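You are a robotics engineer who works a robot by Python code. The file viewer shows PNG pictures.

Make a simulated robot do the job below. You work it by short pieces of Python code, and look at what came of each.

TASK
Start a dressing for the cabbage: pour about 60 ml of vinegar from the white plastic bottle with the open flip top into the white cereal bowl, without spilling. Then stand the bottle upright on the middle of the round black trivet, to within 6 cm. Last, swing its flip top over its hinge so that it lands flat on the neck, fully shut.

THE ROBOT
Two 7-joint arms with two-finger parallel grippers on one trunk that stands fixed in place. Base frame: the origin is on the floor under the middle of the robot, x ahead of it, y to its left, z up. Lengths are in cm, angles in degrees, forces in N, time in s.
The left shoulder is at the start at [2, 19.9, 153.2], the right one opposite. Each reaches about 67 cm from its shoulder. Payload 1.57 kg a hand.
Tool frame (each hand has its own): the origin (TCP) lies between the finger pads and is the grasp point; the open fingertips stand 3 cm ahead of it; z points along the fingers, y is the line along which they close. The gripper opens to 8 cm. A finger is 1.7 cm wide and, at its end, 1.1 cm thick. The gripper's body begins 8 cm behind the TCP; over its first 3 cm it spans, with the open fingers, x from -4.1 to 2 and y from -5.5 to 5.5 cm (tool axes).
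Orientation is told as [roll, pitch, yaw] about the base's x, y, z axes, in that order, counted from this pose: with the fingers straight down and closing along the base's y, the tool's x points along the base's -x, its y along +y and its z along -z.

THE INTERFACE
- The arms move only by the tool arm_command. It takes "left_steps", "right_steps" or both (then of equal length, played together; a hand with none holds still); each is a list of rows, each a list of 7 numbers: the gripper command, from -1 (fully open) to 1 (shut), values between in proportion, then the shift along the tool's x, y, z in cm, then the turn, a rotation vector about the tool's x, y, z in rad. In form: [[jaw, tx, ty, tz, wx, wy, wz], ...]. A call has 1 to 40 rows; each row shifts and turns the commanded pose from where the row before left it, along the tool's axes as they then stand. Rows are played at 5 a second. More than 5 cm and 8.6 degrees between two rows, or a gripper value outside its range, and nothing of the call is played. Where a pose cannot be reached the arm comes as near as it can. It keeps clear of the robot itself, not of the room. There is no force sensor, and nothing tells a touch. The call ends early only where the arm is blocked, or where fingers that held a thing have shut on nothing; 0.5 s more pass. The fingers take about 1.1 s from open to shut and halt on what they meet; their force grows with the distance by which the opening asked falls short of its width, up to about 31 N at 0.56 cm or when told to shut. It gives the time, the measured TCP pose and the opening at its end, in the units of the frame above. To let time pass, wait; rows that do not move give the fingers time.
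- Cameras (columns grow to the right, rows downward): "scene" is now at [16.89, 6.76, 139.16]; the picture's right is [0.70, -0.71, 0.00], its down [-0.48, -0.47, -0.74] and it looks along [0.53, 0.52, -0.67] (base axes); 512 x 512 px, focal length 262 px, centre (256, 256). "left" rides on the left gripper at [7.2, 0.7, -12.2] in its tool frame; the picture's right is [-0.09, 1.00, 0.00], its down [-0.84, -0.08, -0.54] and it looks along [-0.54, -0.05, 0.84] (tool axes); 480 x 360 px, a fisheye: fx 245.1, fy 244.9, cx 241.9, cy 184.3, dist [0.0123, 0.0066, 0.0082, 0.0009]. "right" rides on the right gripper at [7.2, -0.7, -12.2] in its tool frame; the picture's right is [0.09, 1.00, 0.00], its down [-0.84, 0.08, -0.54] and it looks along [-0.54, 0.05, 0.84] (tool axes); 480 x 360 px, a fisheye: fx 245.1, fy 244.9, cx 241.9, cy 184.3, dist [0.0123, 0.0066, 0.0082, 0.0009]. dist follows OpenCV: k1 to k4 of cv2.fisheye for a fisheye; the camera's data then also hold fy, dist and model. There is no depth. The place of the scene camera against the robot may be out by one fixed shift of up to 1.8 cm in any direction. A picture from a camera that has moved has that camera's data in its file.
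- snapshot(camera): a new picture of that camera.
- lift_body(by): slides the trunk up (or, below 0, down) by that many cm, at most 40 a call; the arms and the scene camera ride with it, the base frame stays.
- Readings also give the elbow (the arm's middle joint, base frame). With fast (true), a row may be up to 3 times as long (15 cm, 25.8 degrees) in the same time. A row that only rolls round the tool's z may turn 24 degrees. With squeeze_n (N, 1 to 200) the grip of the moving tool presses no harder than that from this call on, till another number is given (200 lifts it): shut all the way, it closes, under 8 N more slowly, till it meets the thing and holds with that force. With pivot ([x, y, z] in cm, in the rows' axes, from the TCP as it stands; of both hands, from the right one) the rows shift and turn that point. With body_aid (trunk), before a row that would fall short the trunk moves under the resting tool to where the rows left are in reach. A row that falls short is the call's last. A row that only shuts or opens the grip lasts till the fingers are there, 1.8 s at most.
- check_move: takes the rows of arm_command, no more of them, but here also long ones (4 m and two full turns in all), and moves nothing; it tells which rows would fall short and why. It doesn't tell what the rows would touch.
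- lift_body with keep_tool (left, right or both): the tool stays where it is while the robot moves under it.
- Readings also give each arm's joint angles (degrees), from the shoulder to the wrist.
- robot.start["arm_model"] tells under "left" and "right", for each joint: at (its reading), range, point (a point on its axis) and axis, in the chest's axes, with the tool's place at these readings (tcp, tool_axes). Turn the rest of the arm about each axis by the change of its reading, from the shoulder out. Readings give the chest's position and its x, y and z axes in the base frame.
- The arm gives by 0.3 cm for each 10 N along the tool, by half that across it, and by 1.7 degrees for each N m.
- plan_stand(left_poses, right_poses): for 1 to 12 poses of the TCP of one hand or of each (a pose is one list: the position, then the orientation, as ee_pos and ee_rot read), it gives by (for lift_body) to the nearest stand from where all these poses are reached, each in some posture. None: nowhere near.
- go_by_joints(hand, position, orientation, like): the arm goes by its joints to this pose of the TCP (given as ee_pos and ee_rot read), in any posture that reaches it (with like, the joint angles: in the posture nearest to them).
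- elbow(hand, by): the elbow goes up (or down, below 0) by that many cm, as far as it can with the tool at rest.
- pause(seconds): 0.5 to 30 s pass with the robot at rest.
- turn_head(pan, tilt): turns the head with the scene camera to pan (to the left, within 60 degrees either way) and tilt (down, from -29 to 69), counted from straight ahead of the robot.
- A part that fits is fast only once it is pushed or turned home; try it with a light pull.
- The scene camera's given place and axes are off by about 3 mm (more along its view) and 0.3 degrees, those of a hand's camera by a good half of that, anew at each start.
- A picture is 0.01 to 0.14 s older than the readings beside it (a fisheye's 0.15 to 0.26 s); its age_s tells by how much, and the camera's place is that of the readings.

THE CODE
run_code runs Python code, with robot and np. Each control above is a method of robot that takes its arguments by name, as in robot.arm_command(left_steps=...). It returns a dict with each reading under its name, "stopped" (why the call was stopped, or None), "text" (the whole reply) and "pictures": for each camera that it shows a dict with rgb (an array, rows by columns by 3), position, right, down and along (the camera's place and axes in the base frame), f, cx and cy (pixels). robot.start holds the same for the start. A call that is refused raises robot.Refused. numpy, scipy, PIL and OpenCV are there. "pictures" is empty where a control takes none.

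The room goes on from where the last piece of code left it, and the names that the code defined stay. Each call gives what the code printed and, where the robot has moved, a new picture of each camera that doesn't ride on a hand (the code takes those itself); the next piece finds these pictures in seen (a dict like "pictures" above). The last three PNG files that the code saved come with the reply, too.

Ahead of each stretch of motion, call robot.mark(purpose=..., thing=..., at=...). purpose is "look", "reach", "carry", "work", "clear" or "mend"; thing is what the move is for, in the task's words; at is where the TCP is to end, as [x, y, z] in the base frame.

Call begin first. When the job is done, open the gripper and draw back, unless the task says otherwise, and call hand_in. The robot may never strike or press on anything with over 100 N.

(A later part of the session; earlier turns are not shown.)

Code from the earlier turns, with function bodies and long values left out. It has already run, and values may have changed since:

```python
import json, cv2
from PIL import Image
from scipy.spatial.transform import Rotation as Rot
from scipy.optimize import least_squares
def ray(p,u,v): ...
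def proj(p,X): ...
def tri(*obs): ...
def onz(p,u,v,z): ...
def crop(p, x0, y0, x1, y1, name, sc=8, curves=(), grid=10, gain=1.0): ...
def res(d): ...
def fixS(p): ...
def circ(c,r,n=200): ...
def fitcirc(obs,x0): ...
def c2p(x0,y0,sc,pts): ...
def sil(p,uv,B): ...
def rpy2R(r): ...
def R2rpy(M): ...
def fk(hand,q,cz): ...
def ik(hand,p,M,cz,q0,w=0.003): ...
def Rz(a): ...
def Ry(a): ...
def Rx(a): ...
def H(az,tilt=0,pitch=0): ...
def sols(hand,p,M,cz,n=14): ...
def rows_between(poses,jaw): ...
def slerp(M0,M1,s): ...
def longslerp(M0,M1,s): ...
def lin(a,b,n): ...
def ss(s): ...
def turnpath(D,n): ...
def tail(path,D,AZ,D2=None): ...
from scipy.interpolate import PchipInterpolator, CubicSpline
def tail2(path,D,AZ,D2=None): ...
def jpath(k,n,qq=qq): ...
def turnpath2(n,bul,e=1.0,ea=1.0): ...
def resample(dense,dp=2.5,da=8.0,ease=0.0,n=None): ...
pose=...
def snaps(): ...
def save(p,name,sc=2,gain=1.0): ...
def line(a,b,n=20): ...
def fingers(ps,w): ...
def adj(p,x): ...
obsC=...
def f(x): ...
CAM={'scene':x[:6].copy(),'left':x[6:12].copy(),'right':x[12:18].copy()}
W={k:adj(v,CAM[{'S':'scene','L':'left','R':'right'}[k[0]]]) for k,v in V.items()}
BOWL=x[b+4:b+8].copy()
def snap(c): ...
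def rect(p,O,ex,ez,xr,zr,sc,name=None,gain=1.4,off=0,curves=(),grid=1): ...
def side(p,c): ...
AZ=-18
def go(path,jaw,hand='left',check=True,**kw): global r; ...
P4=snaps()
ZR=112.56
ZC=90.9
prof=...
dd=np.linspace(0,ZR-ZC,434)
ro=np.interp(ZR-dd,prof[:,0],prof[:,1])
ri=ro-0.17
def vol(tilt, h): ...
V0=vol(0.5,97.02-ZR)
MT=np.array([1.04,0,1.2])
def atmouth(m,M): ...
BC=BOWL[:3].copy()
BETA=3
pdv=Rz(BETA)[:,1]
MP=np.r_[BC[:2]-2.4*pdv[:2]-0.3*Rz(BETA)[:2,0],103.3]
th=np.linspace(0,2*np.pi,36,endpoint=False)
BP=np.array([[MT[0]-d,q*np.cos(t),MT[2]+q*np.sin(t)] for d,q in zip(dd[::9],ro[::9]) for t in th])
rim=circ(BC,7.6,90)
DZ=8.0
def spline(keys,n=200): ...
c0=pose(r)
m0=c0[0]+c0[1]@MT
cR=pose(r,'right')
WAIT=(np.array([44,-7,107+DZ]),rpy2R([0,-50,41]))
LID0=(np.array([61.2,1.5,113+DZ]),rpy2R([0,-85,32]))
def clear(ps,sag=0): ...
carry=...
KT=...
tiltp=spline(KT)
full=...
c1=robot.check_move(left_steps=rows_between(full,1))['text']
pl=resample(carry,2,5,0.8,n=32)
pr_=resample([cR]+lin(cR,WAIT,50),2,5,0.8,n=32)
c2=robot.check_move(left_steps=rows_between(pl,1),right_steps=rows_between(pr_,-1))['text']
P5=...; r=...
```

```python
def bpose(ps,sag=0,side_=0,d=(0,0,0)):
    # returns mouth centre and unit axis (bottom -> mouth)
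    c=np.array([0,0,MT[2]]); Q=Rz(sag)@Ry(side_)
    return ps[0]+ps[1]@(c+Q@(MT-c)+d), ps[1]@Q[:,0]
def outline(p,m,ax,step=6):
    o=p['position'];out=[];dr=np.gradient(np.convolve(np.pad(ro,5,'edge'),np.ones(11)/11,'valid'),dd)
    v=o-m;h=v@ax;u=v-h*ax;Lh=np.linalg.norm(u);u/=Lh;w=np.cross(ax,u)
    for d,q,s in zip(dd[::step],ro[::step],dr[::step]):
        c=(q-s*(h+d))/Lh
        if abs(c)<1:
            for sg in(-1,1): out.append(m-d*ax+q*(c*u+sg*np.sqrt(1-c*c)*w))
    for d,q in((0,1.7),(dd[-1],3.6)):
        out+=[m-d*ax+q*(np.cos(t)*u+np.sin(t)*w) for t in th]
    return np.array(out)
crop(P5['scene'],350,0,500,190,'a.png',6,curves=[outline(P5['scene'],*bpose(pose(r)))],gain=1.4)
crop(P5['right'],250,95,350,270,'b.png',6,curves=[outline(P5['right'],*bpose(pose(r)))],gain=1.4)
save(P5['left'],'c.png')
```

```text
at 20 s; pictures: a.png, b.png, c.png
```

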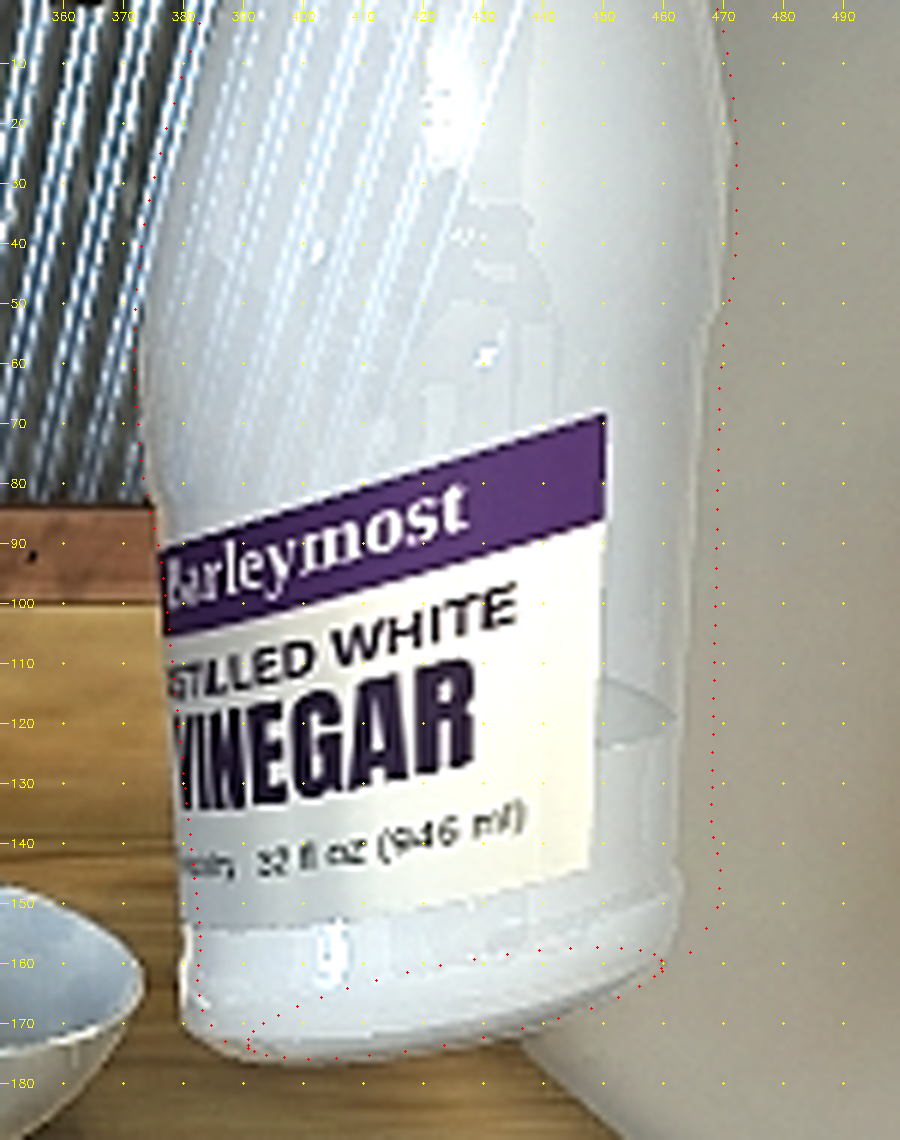

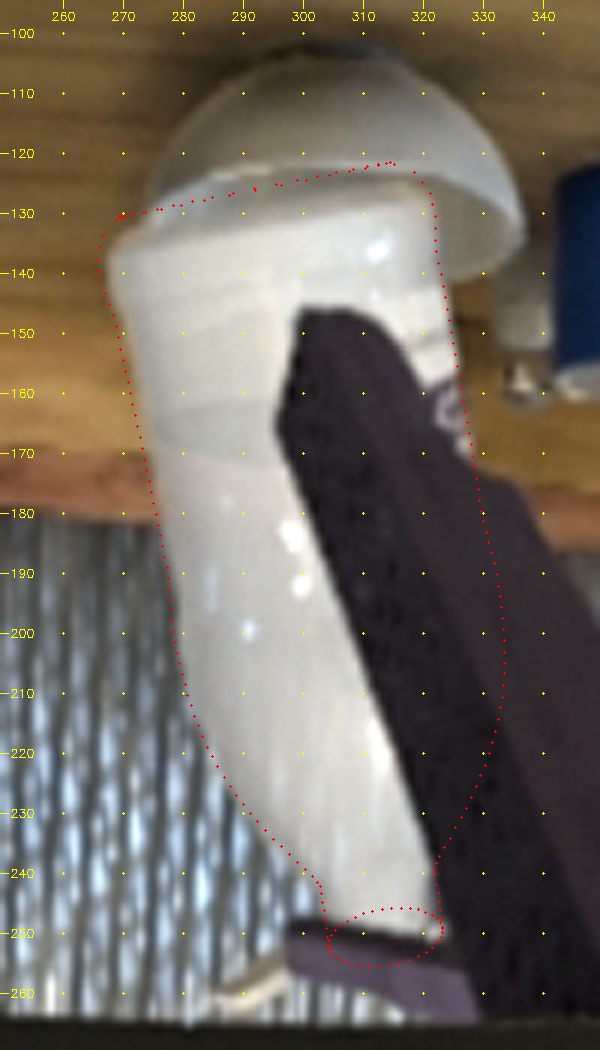

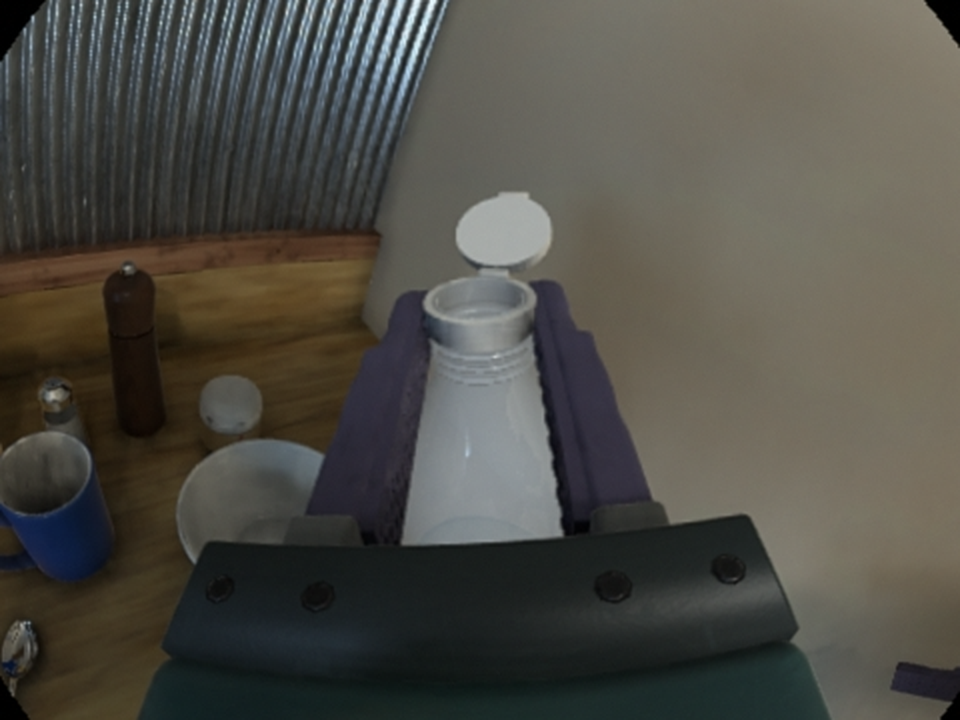

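```python
robot.mark(purpose='look',thing='white cereal bowl',at=r['left_ee_pos'])
r=robot.turn_head(pan=18,tilt=14)
P6=snaps();r6=r
robot.mark(purpose='carry',thing='white plastic bottle',at=tiltp[-1][0].tolist())
r=robot.lift_body(by=-DZ);print(r['text'])
P7=snaps();r7=r
save(P7['scene'],'a.png');save(P7['left'],'b.png');save(P7['right'],'c.png')
def from_cur(path,hand='left'):
    c=pose(r,hand);dp=c[0]-path[0][0];dv=Rot.from_matrix(c[1]@path[0][1].T).as_rotvec();n=len(path)-1
    return [(p+dp*(1-i/n),Rot.from_rotvec(dv*(1-i/n)).as_matrix()@M) for i,(p,M) in enumerate(path)]
print(robot.check_move(left_steps=rows_between(resample(from_cur(tiltp)+[atmouth(MP,H(BETA,86,8)),atmouth(MP,H(BETA,100,8))],3,5),1))['text'])
```

```text
time_s: 23.1
left_ee_pos: [53.31, 21.49, 114.47]
left_ee_rot: [84.9, 64.9, -91.8]
left_grip_width: 3.16
left_joint angles: [35.6, 37.0, -35.3, 107.6, -14.2, -50.4, -96.7]
left_elbow: [15.45, 33.01, 108.46]
right_ee_pos: [44.12, -7.22, 107.04]
right_ee_rot: [0.0, -50.0, 41.0]
right_grip_width: 8.01
right_joint angles: [76.3, 48.3, -79.6, 112.1, 59.0, -47.8, 30.0]
right_elbow: [19.61, -35.97, 119.32]
trunk travel left (down, up): [-60.8, 63.2]
chest position: [-0.13, -0.01, 123.34]
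chest axes: [[1.0, 0.0, -0.0004], [0.0, 1.0, -0.0001], [0.0004, 0.0001, 1.0]]
head pan, tilt: [18.0, 14.0]
every row is in reach
at 23 s; pictures: scene, a.png, b.png, c.png
```

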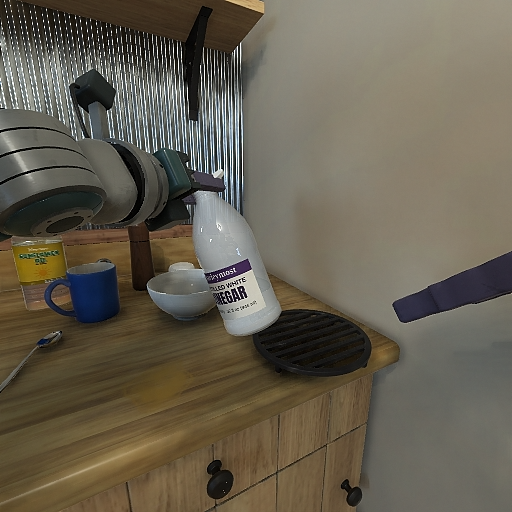

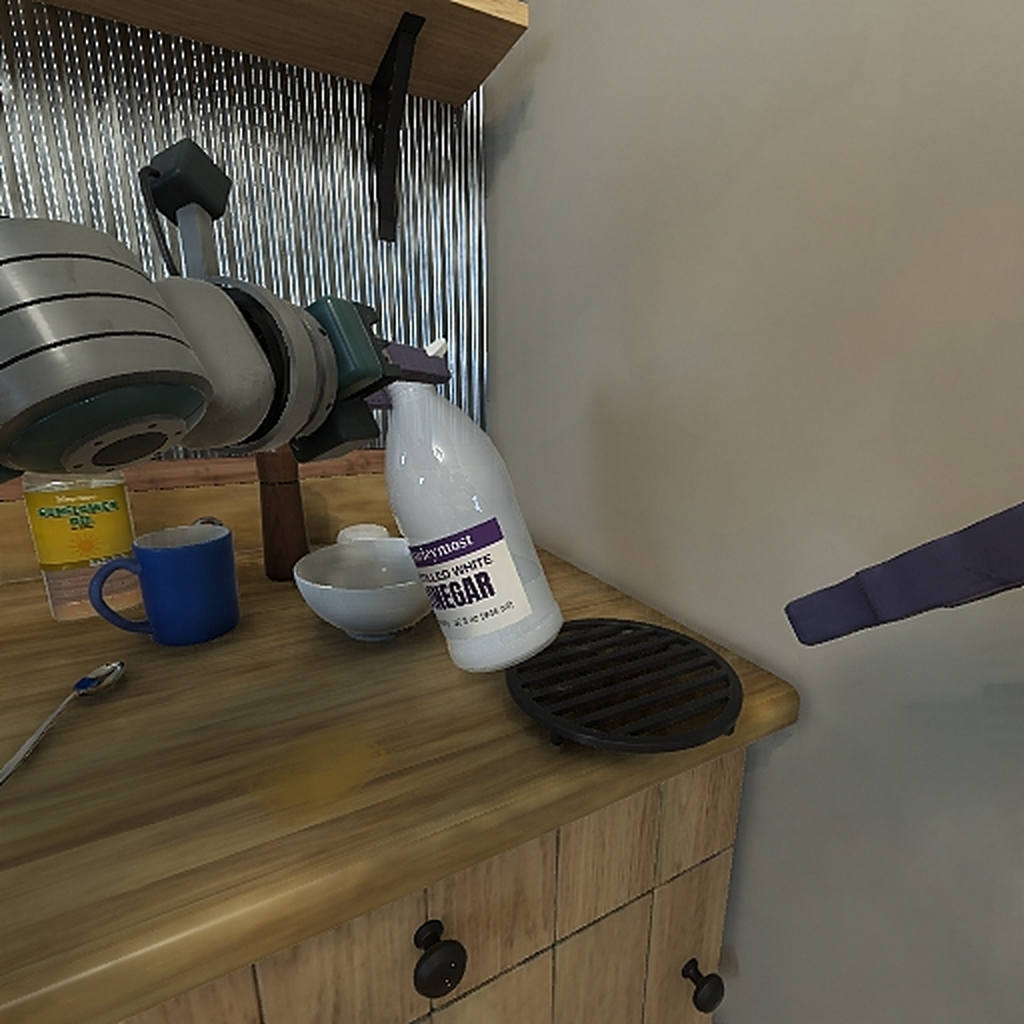

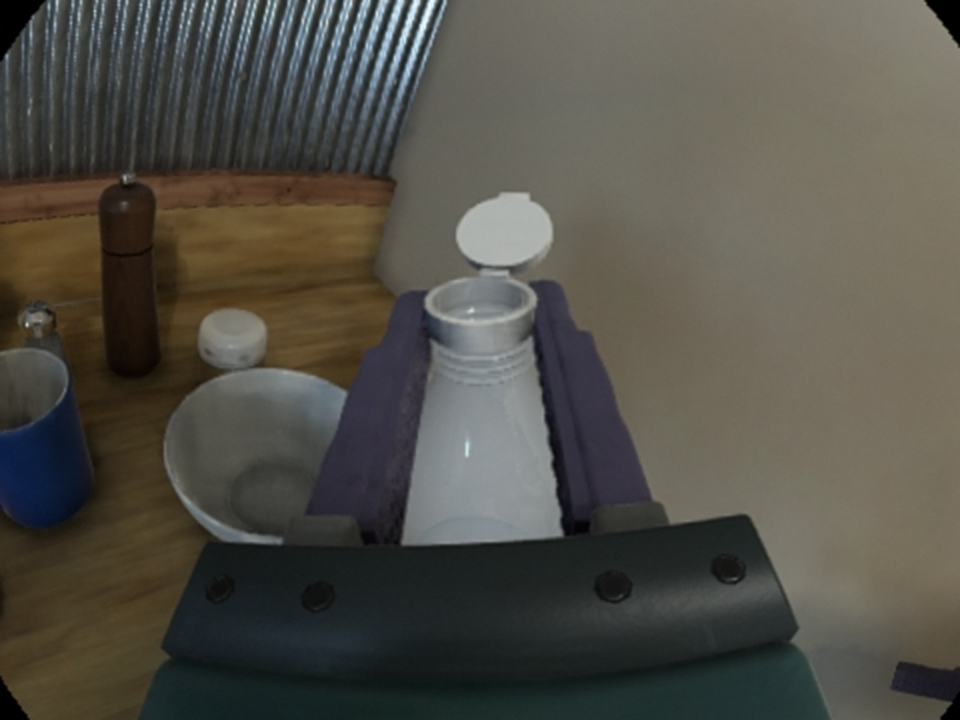

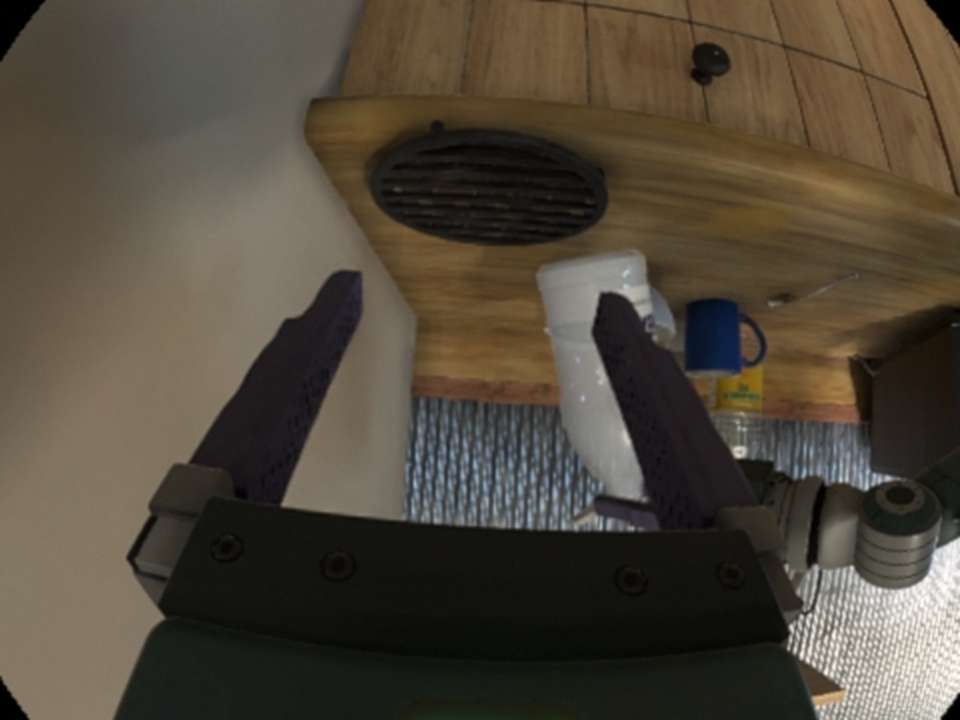

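```python
robot.mark(purpose='work',thing='vinegar into the white cereal bowl',at=atmouth(MP,H(BETA,90,8))[0].tolist())
path=resample(from_cur(tiltp),1.5,3.5,0.9);print(len(path))
go(path,1)
P8=snaps();r8=r
crop(P8['scene'],130,220,350,370,'a.png',5,curves=[outline(P8['scene'],*bpose(pose(r))),rim],gain=1.4)
save(P8['left'],'b.png');save(P8['right'],'c.png')
```

```text
24
t 28.0 stop None [ 61.46  26.57 104.6 ] err [0.   0.03 0.01] [-0.14 -0.09  0.01] w 3.17 [39.7, 18.7, -18.5, 61.3, -6.8, -17.2, -67.0] [18.55, 26.9, 107.6] [-0.13, -0.01, 123.34]
at 28 s; pictures: scene, a.png, b.png, c.png
```

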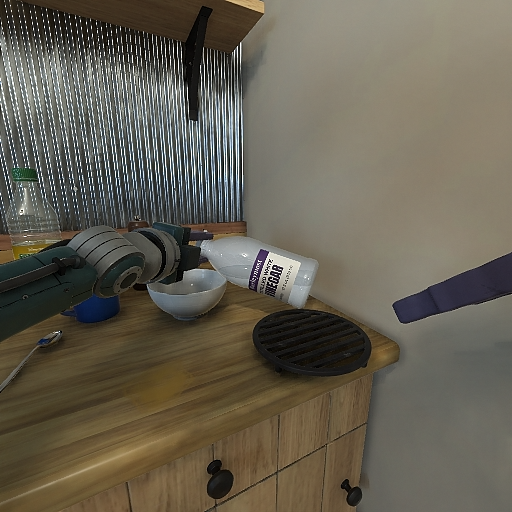

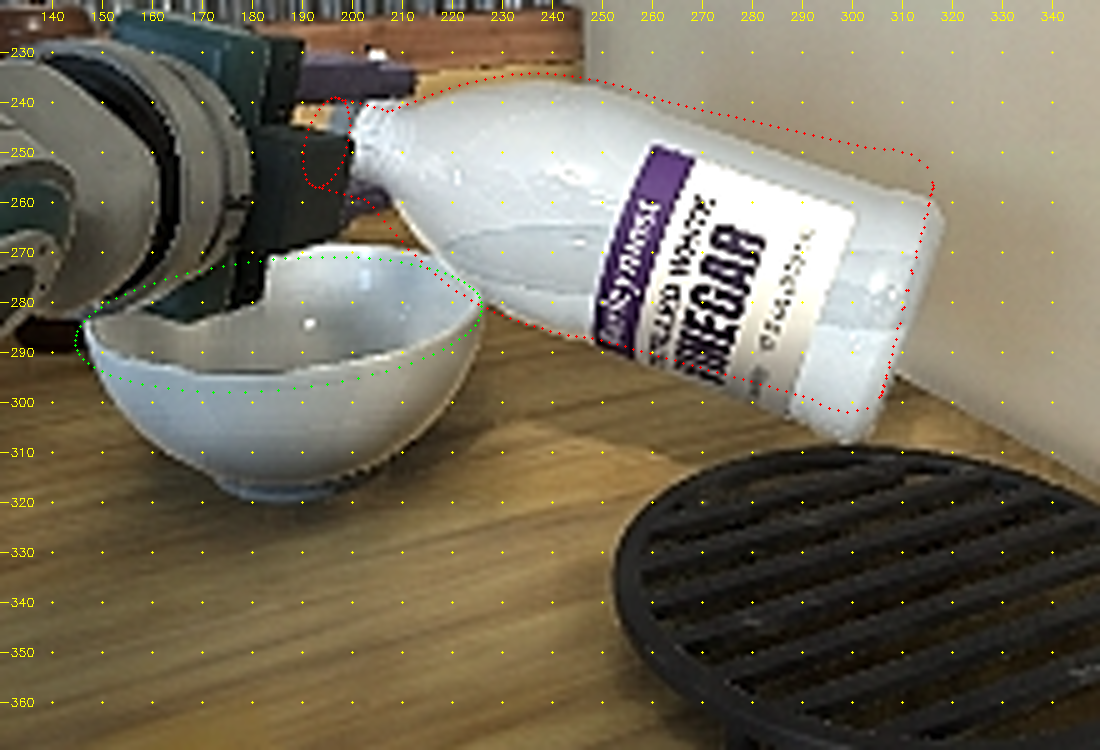

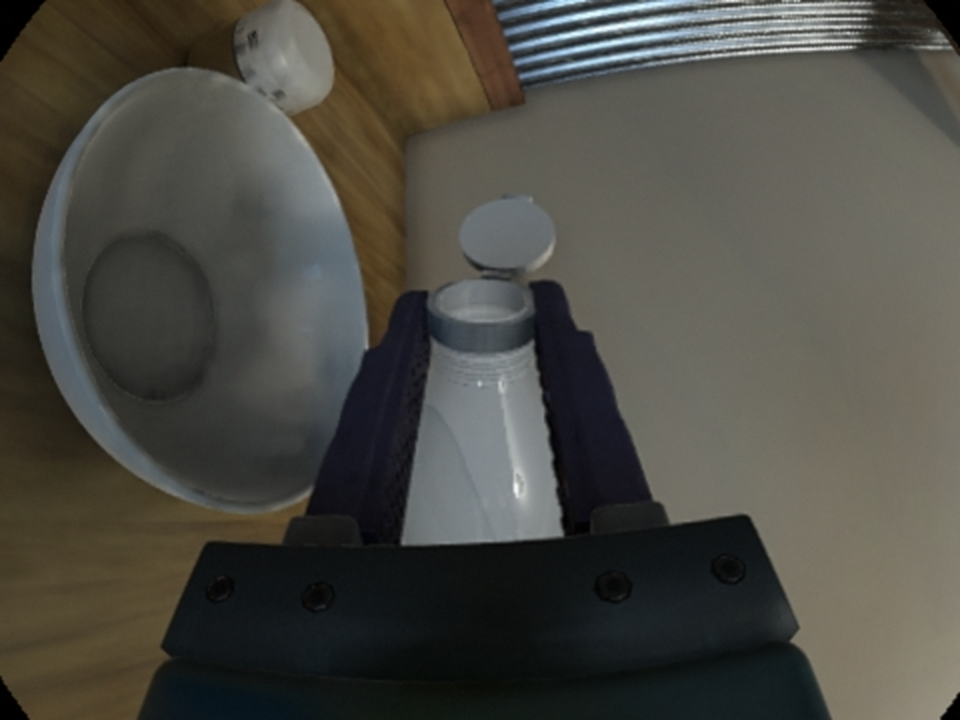

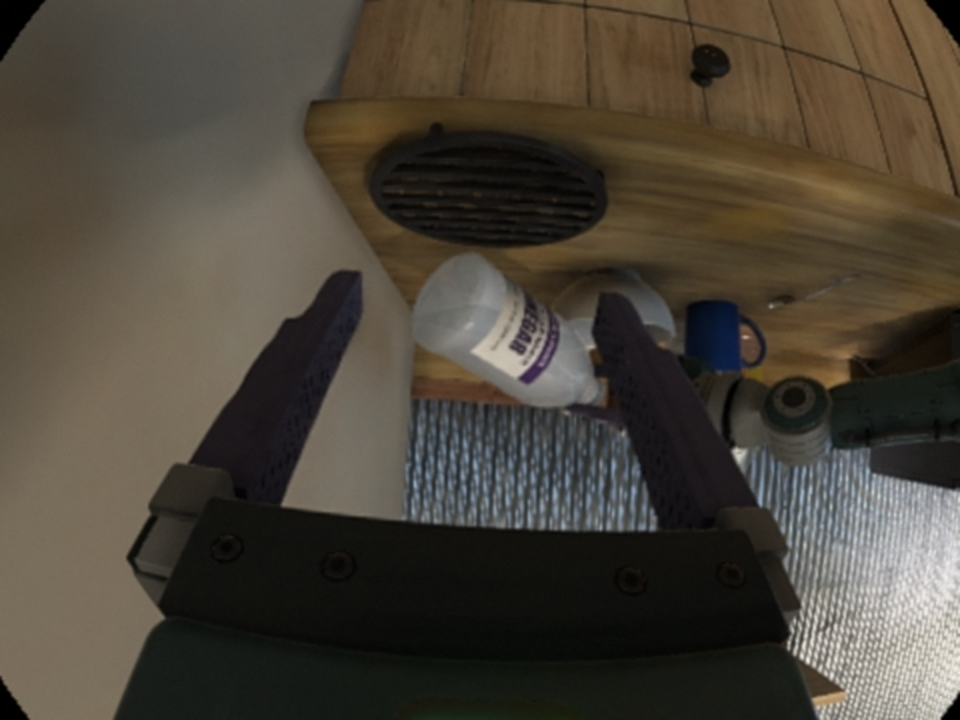

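```python
q=robot.snapshot(camera='scene');print(q.get('time_s'))
P9=snaps()
def gray(p): return cv2.cvtColor(p['rgb'],cv2.COLOR_RGB2GRAY).astype(np.float32)
def ecc(pa,pb,box,init=None,mode=cv2.MOTION_EUCLIDEAN):
    x0,y0,x1,y1=box;Wm=np.array([[1,0,x0],[0,1,y0]],np.float32) if init is None else init.astype(np.float32).copy()
    cc,Wm=cv2.findTransformECC(gray(pa)[y0:y1,x0:x1],gray(pb),Wm,mode,(3,200,1e-6),None,3);return cc,Wm
print(ecc(P8['scene'],P9['scene'],(255,260,292,292)))
crop(P9['left'],10,25,200,265,'a.png',5,curves=[rim,circ([BC[0],BC[1],91.6],3,60)],gain=1.8)
crop(P9['left'],190,130,290,280,'b.png',7,gain=1.9)
crop(P7['scene'],20,240,410,390,'c.png',4,gain=1.8)
```

```text
None
(0.997215573521828, array([[  0.99999857,   0.00169906, 254.98514   ],
       [ -0.00169906,   0.99999857, 260.06232   ]], dtype=float32))
at 28 s; pictures: a.png, b.png, c.png
```

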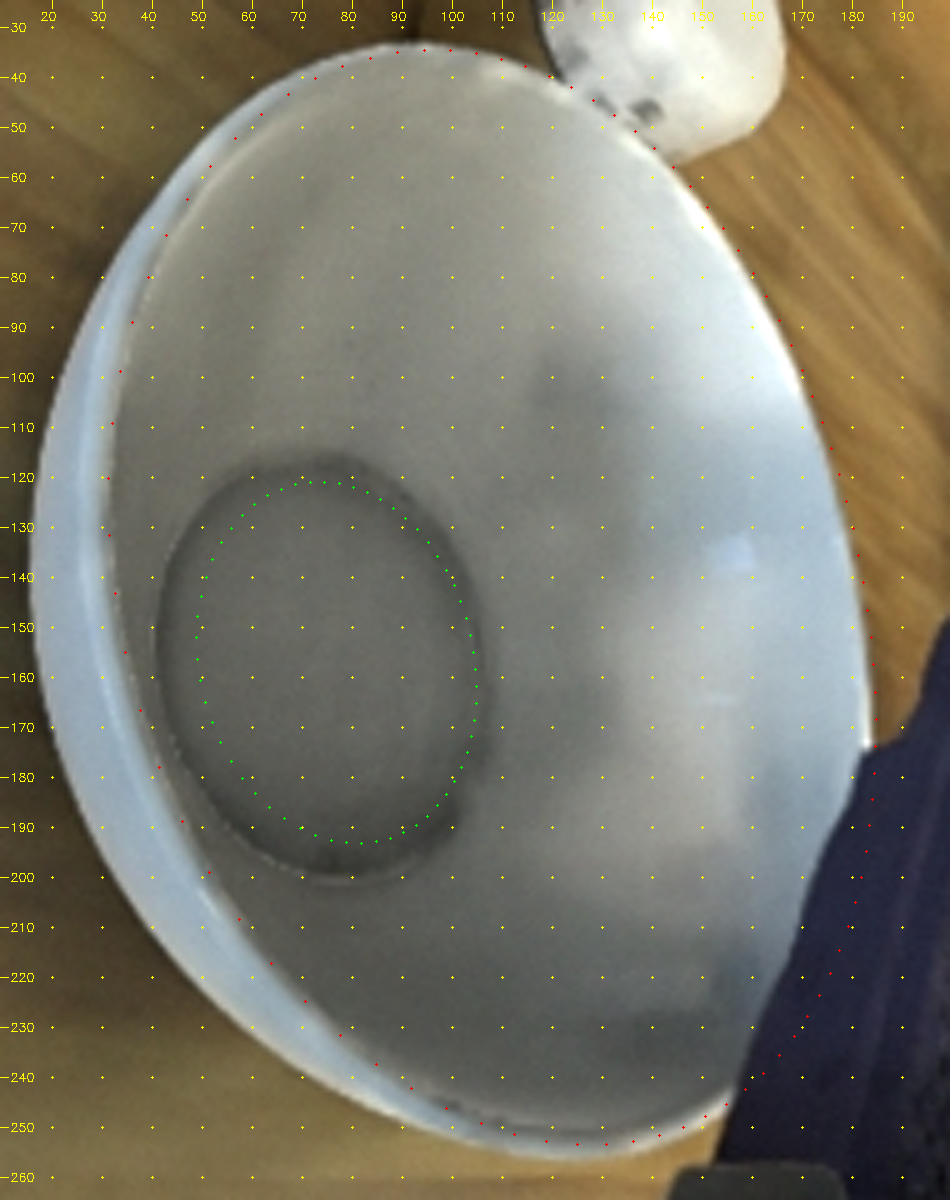

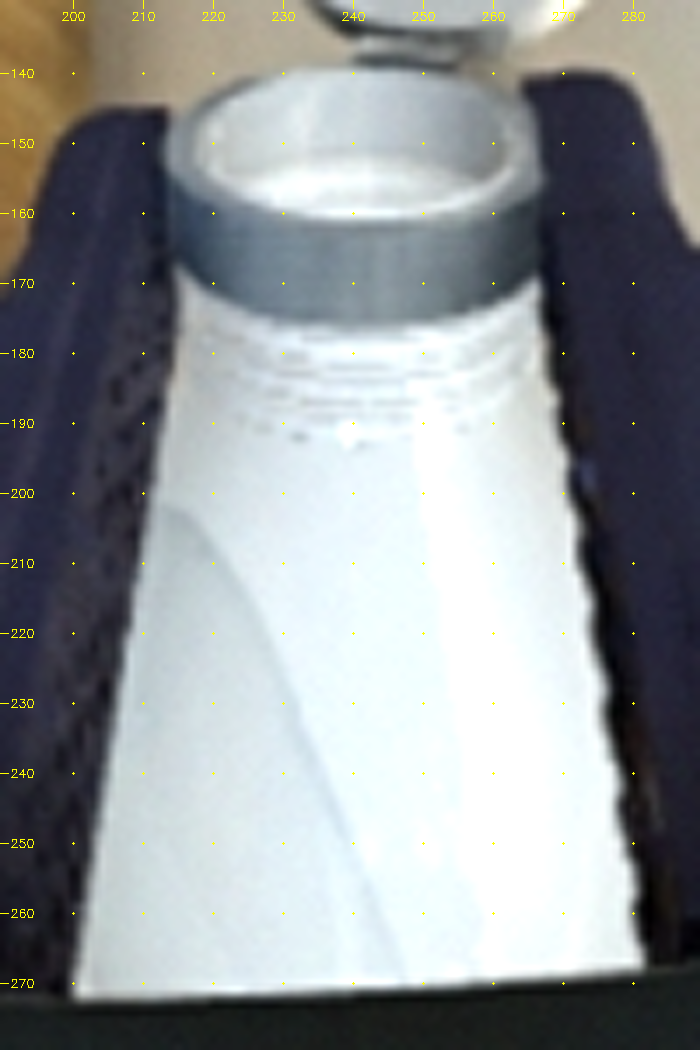

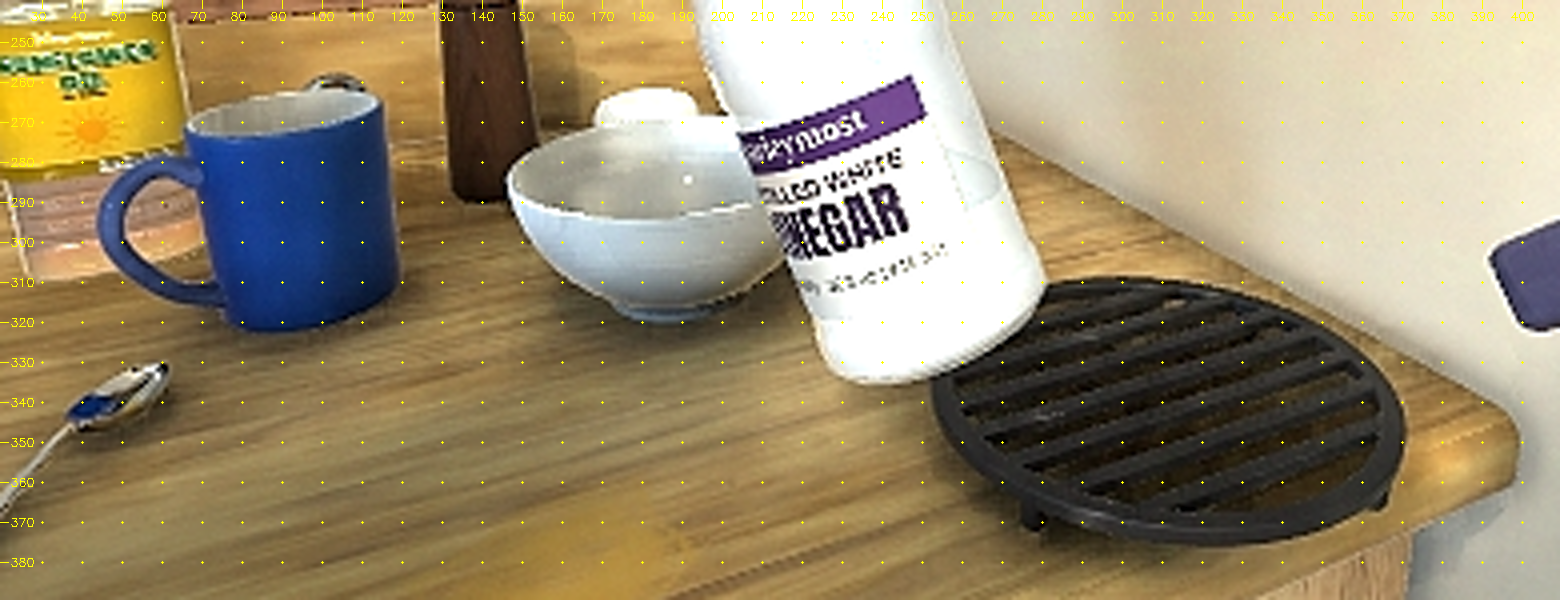

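```python
def dcurve(pc,uv):
    uv=np.array(uv,float);j=np.argmin(((pc[:-1]/2+pc[1:]/2-uv)**2).sum(1));t=pc[j+1]-pc[j];d=uv-pc[j]
    return (t[0]*d[1]-t[1]*d[0])/np.linalg.norm(t)
L9=P9['left'];S9=P9['scene']
rimL=c2p(10,25,5,[(420,42),(560,80),(680,168),(780,315),(845,505),(872,730),(600,1150),(700,1122),(105,540),(110,400),(205,890),(350,1055),(225,140)])
rimS=c2p(130,220,5,[(83,328),(483,298),(340,243),(230,374),(400,356),(440,262),(130,362)])
def f(x):
    Sx=adj(S9,x[:6]);c=x[6:10];out=[]
    out+=list((proj(Sx,[56.15,46.51,100.38])[0]-(90.5,267.7))/1)+list((proj(Sx,[46,45.16,91.83])[0]-(49.2,338.5))/1)+list((proj(Sx,[63.25,-7.73,90.1])[0]-(399,349))/2)
    C=circ(c[:3],c[3],240)
    out+=[dcurve(proj(Sx,C),uv)/.5 for uv in rimS]+[dcurve(proj(L9,C),uv)/1.5 for uv in rimL]
    for v,uvs in obsC['bowl'][1].items(): out+=[dcurve(proj(W[v],C),uv)/.7 for uv in uvs]
    return np.r_[out,x[:3]/.6,x[3:6]/.2]
o=least_squares(f,np.r_[np.zeros(6),BOWL]);print(o.x.round(2),o.fun.round(1))
SC2=o.x[:6].copy();BOWL=o.x[6:10].copy();BC=BOWL[:3];rim=circ(BC,BOWL[3],90)
def snap(c):
    p=robot.snapshot(camera=c)['pictures'][c]
    return adj(adj(fixS(p),CAM[c]),SC2) if c=='scene' else adj(p,CAM[c])
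S9=adj(S9,SC2);S7=adj(P7['scene'],SC2);S6=adj(P6['scene'],SC2)
bot=c2p(10,25,5,[(157,630),(325,452),(485,680),(340,880),(195,500),(440,535),(200,800),(440,835)])
def fit_axis_circle(p,uvs,z0=92,r0=4):
    o=least_squares(lambda x:[dcurve(proj(p,circ([BC[0],BC[1],x[0]],x[1],240)),uv) for uv in uvs],[z0,r0]);return o.x.round(2),o.fun.round(1)
print('bottom',fit_axis_circle(L9,bot))
rect(S9,np.r_[BC[:2],0],side(S9,BC),[0,0,1],(-9,9),(88,102),55,'a.png')
crop(S9,185,225,330,320,'b.png',8,curves=[outline(S9,*bpose(pose(r),5.5))],gain=1.2)
```

```text
[-0.23  0.47 -0.1  -0.02 -0.01 -0.07 62.69 30.05 97.6   7.59] [ 0.7  0.  -0.2 -1.  -0.8 -1.1 -1.  -1.2  0.9 -0.9  0.9 -1.5 -1.   0.9  0.1  0.6  0.4 -0.3 -0.6  0.1 -0.2 -0.1  0.1  0.9  0.4  0.4 -0.3 -0.2  0.  -0.2  1.4
 -1.  -1.2 -0.1  0.2  0.3  0.2  1.   0.3  0.2  0.7 -0.6  0.7  0.3 -0.1  0.6 -0.2 -0.8  0.   0.6 -0.2  0.5 -1.6 -0.4  0.8 -0.2 -0.1 -0.  -0.3]
bottom (array([91.41,  3.57]), array([-0.8,  0.8, -0.5, -0.7,  1. ,  0.4,  0.5, -0.8]))
at 28 s; pictures: a.png, b.png
```

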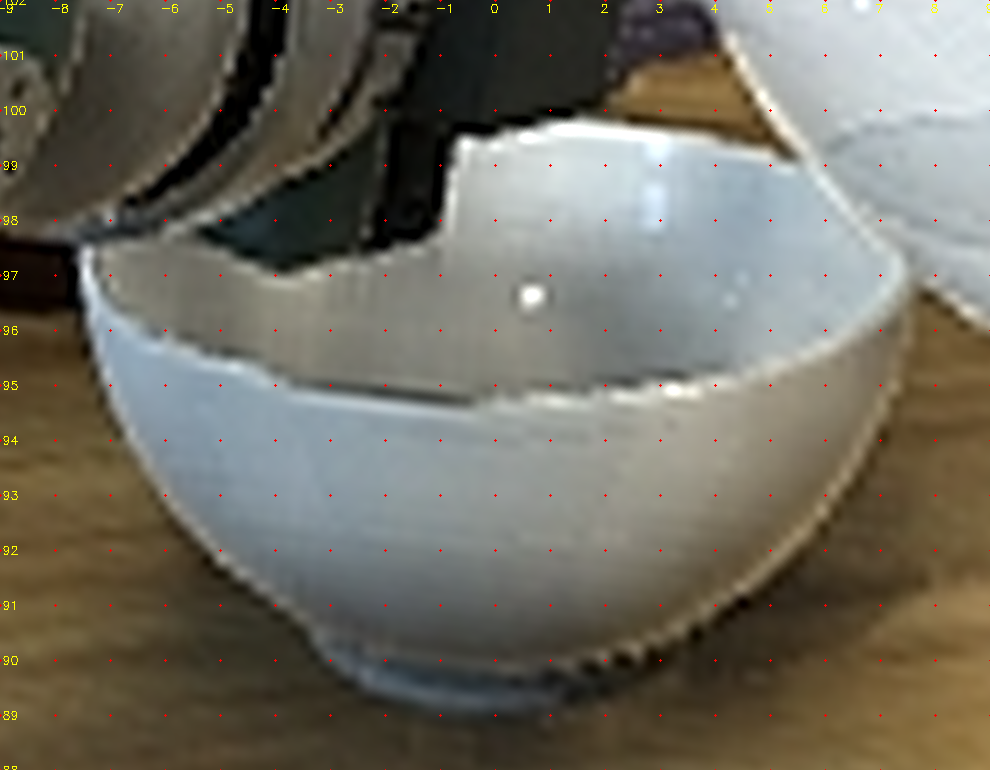

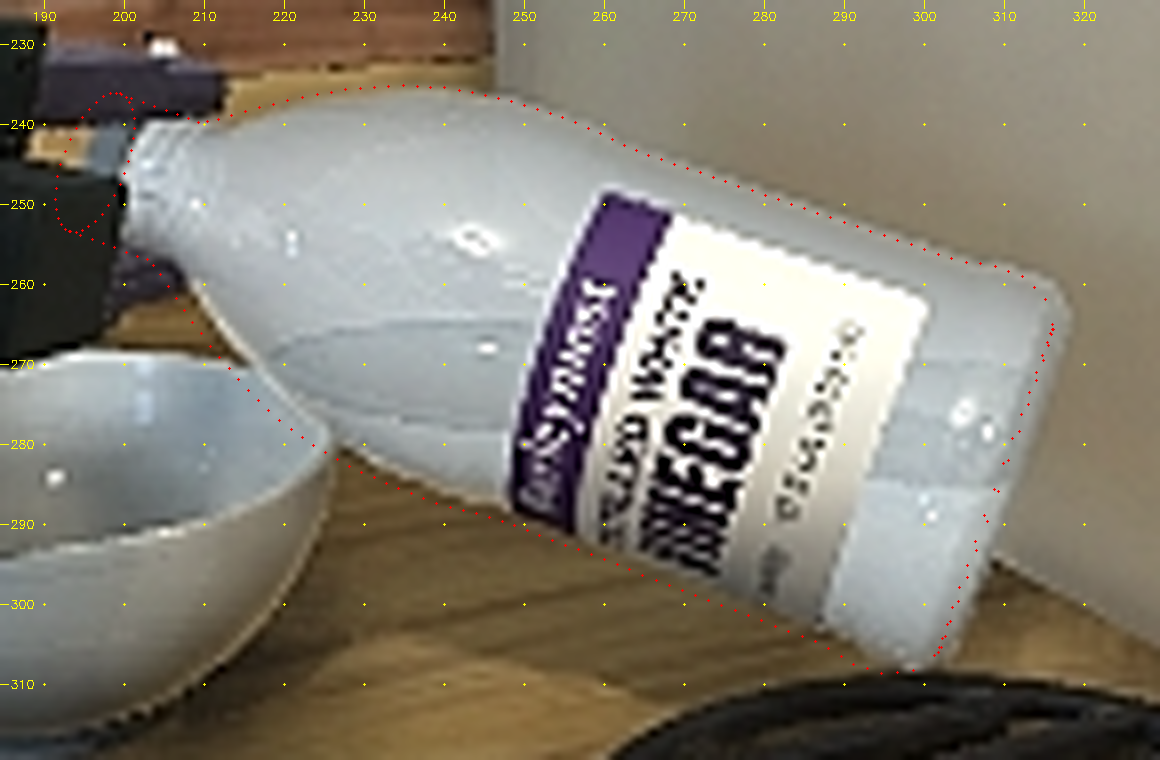

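```python
MP=np.r_[BC[:2]-2.2*pdv[:2]-0.2*Rz(BETA)[:2,0],103.4]
CMD=atmouth([*tiltp[-1][0][:2]+(tiltp[-1][1]@MT)[:2],104.6],H(BETA,80,8))
LOG=[dict(r=r,scene=S9,left=L9,cmd=80)]
def tilt_to(t,n,z=None,check=True,ease=0.8):
    global CMD
    m=MP.copy()
    if z: m[2]=z
    tgt=atmouth(m,H(BETA,t,8))
    go(resample([CMD,tgt],1,1,ease,n=n),1,check=check);CMD=tgt
tilt_to(87,6,103.5)
LOG.append(dict(r=r,scene=snap('scene'),left=snap('left'),cmd=87))
tilt_to(89.5,5)
LOG.append(dict(r=r,scene=snap('scene'),left=snap('left'),cmd=89.5))
Image.fromarray(np.vstack([crop(l['scene'],185,225,330,320,None,7,gain=1.2) for l in LOG[1:]])).save('a.png')
Image.fromarray(np.hstack([crop(l['left'],190,130,290,280,None,6,gain=1.7) for l in LOG[1:]])).save('b.png')
save(LOG[-1]['left'],'c.png')
```

```text
t 29.9 stop None [ 61.49  26.9  103.45] err [ 0.03  0.16 -0.16] [-0.1   0.23  0.1 ] w 3.17 [38.9, 16.6, -15.0, 58.5, -6.5, -14.1, -64.1] [18.34, 25.75, 106.83] [-0.13, -0.01, 123.34]
t 32.3 stop None [ 61.47  26.92 103.43] err [ 0.    0.18 -0.13] [ 0.    0.37 -0.05] w 3.17 [38.8, 16.2, -14.3, 58.7, -5.6, -14.4, -63.1] [18.65, 26.13, 106.85] [-0.13, 0.0, 123.34]
at 33 s; pictures: scene, a.png, b.png, c.png
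```

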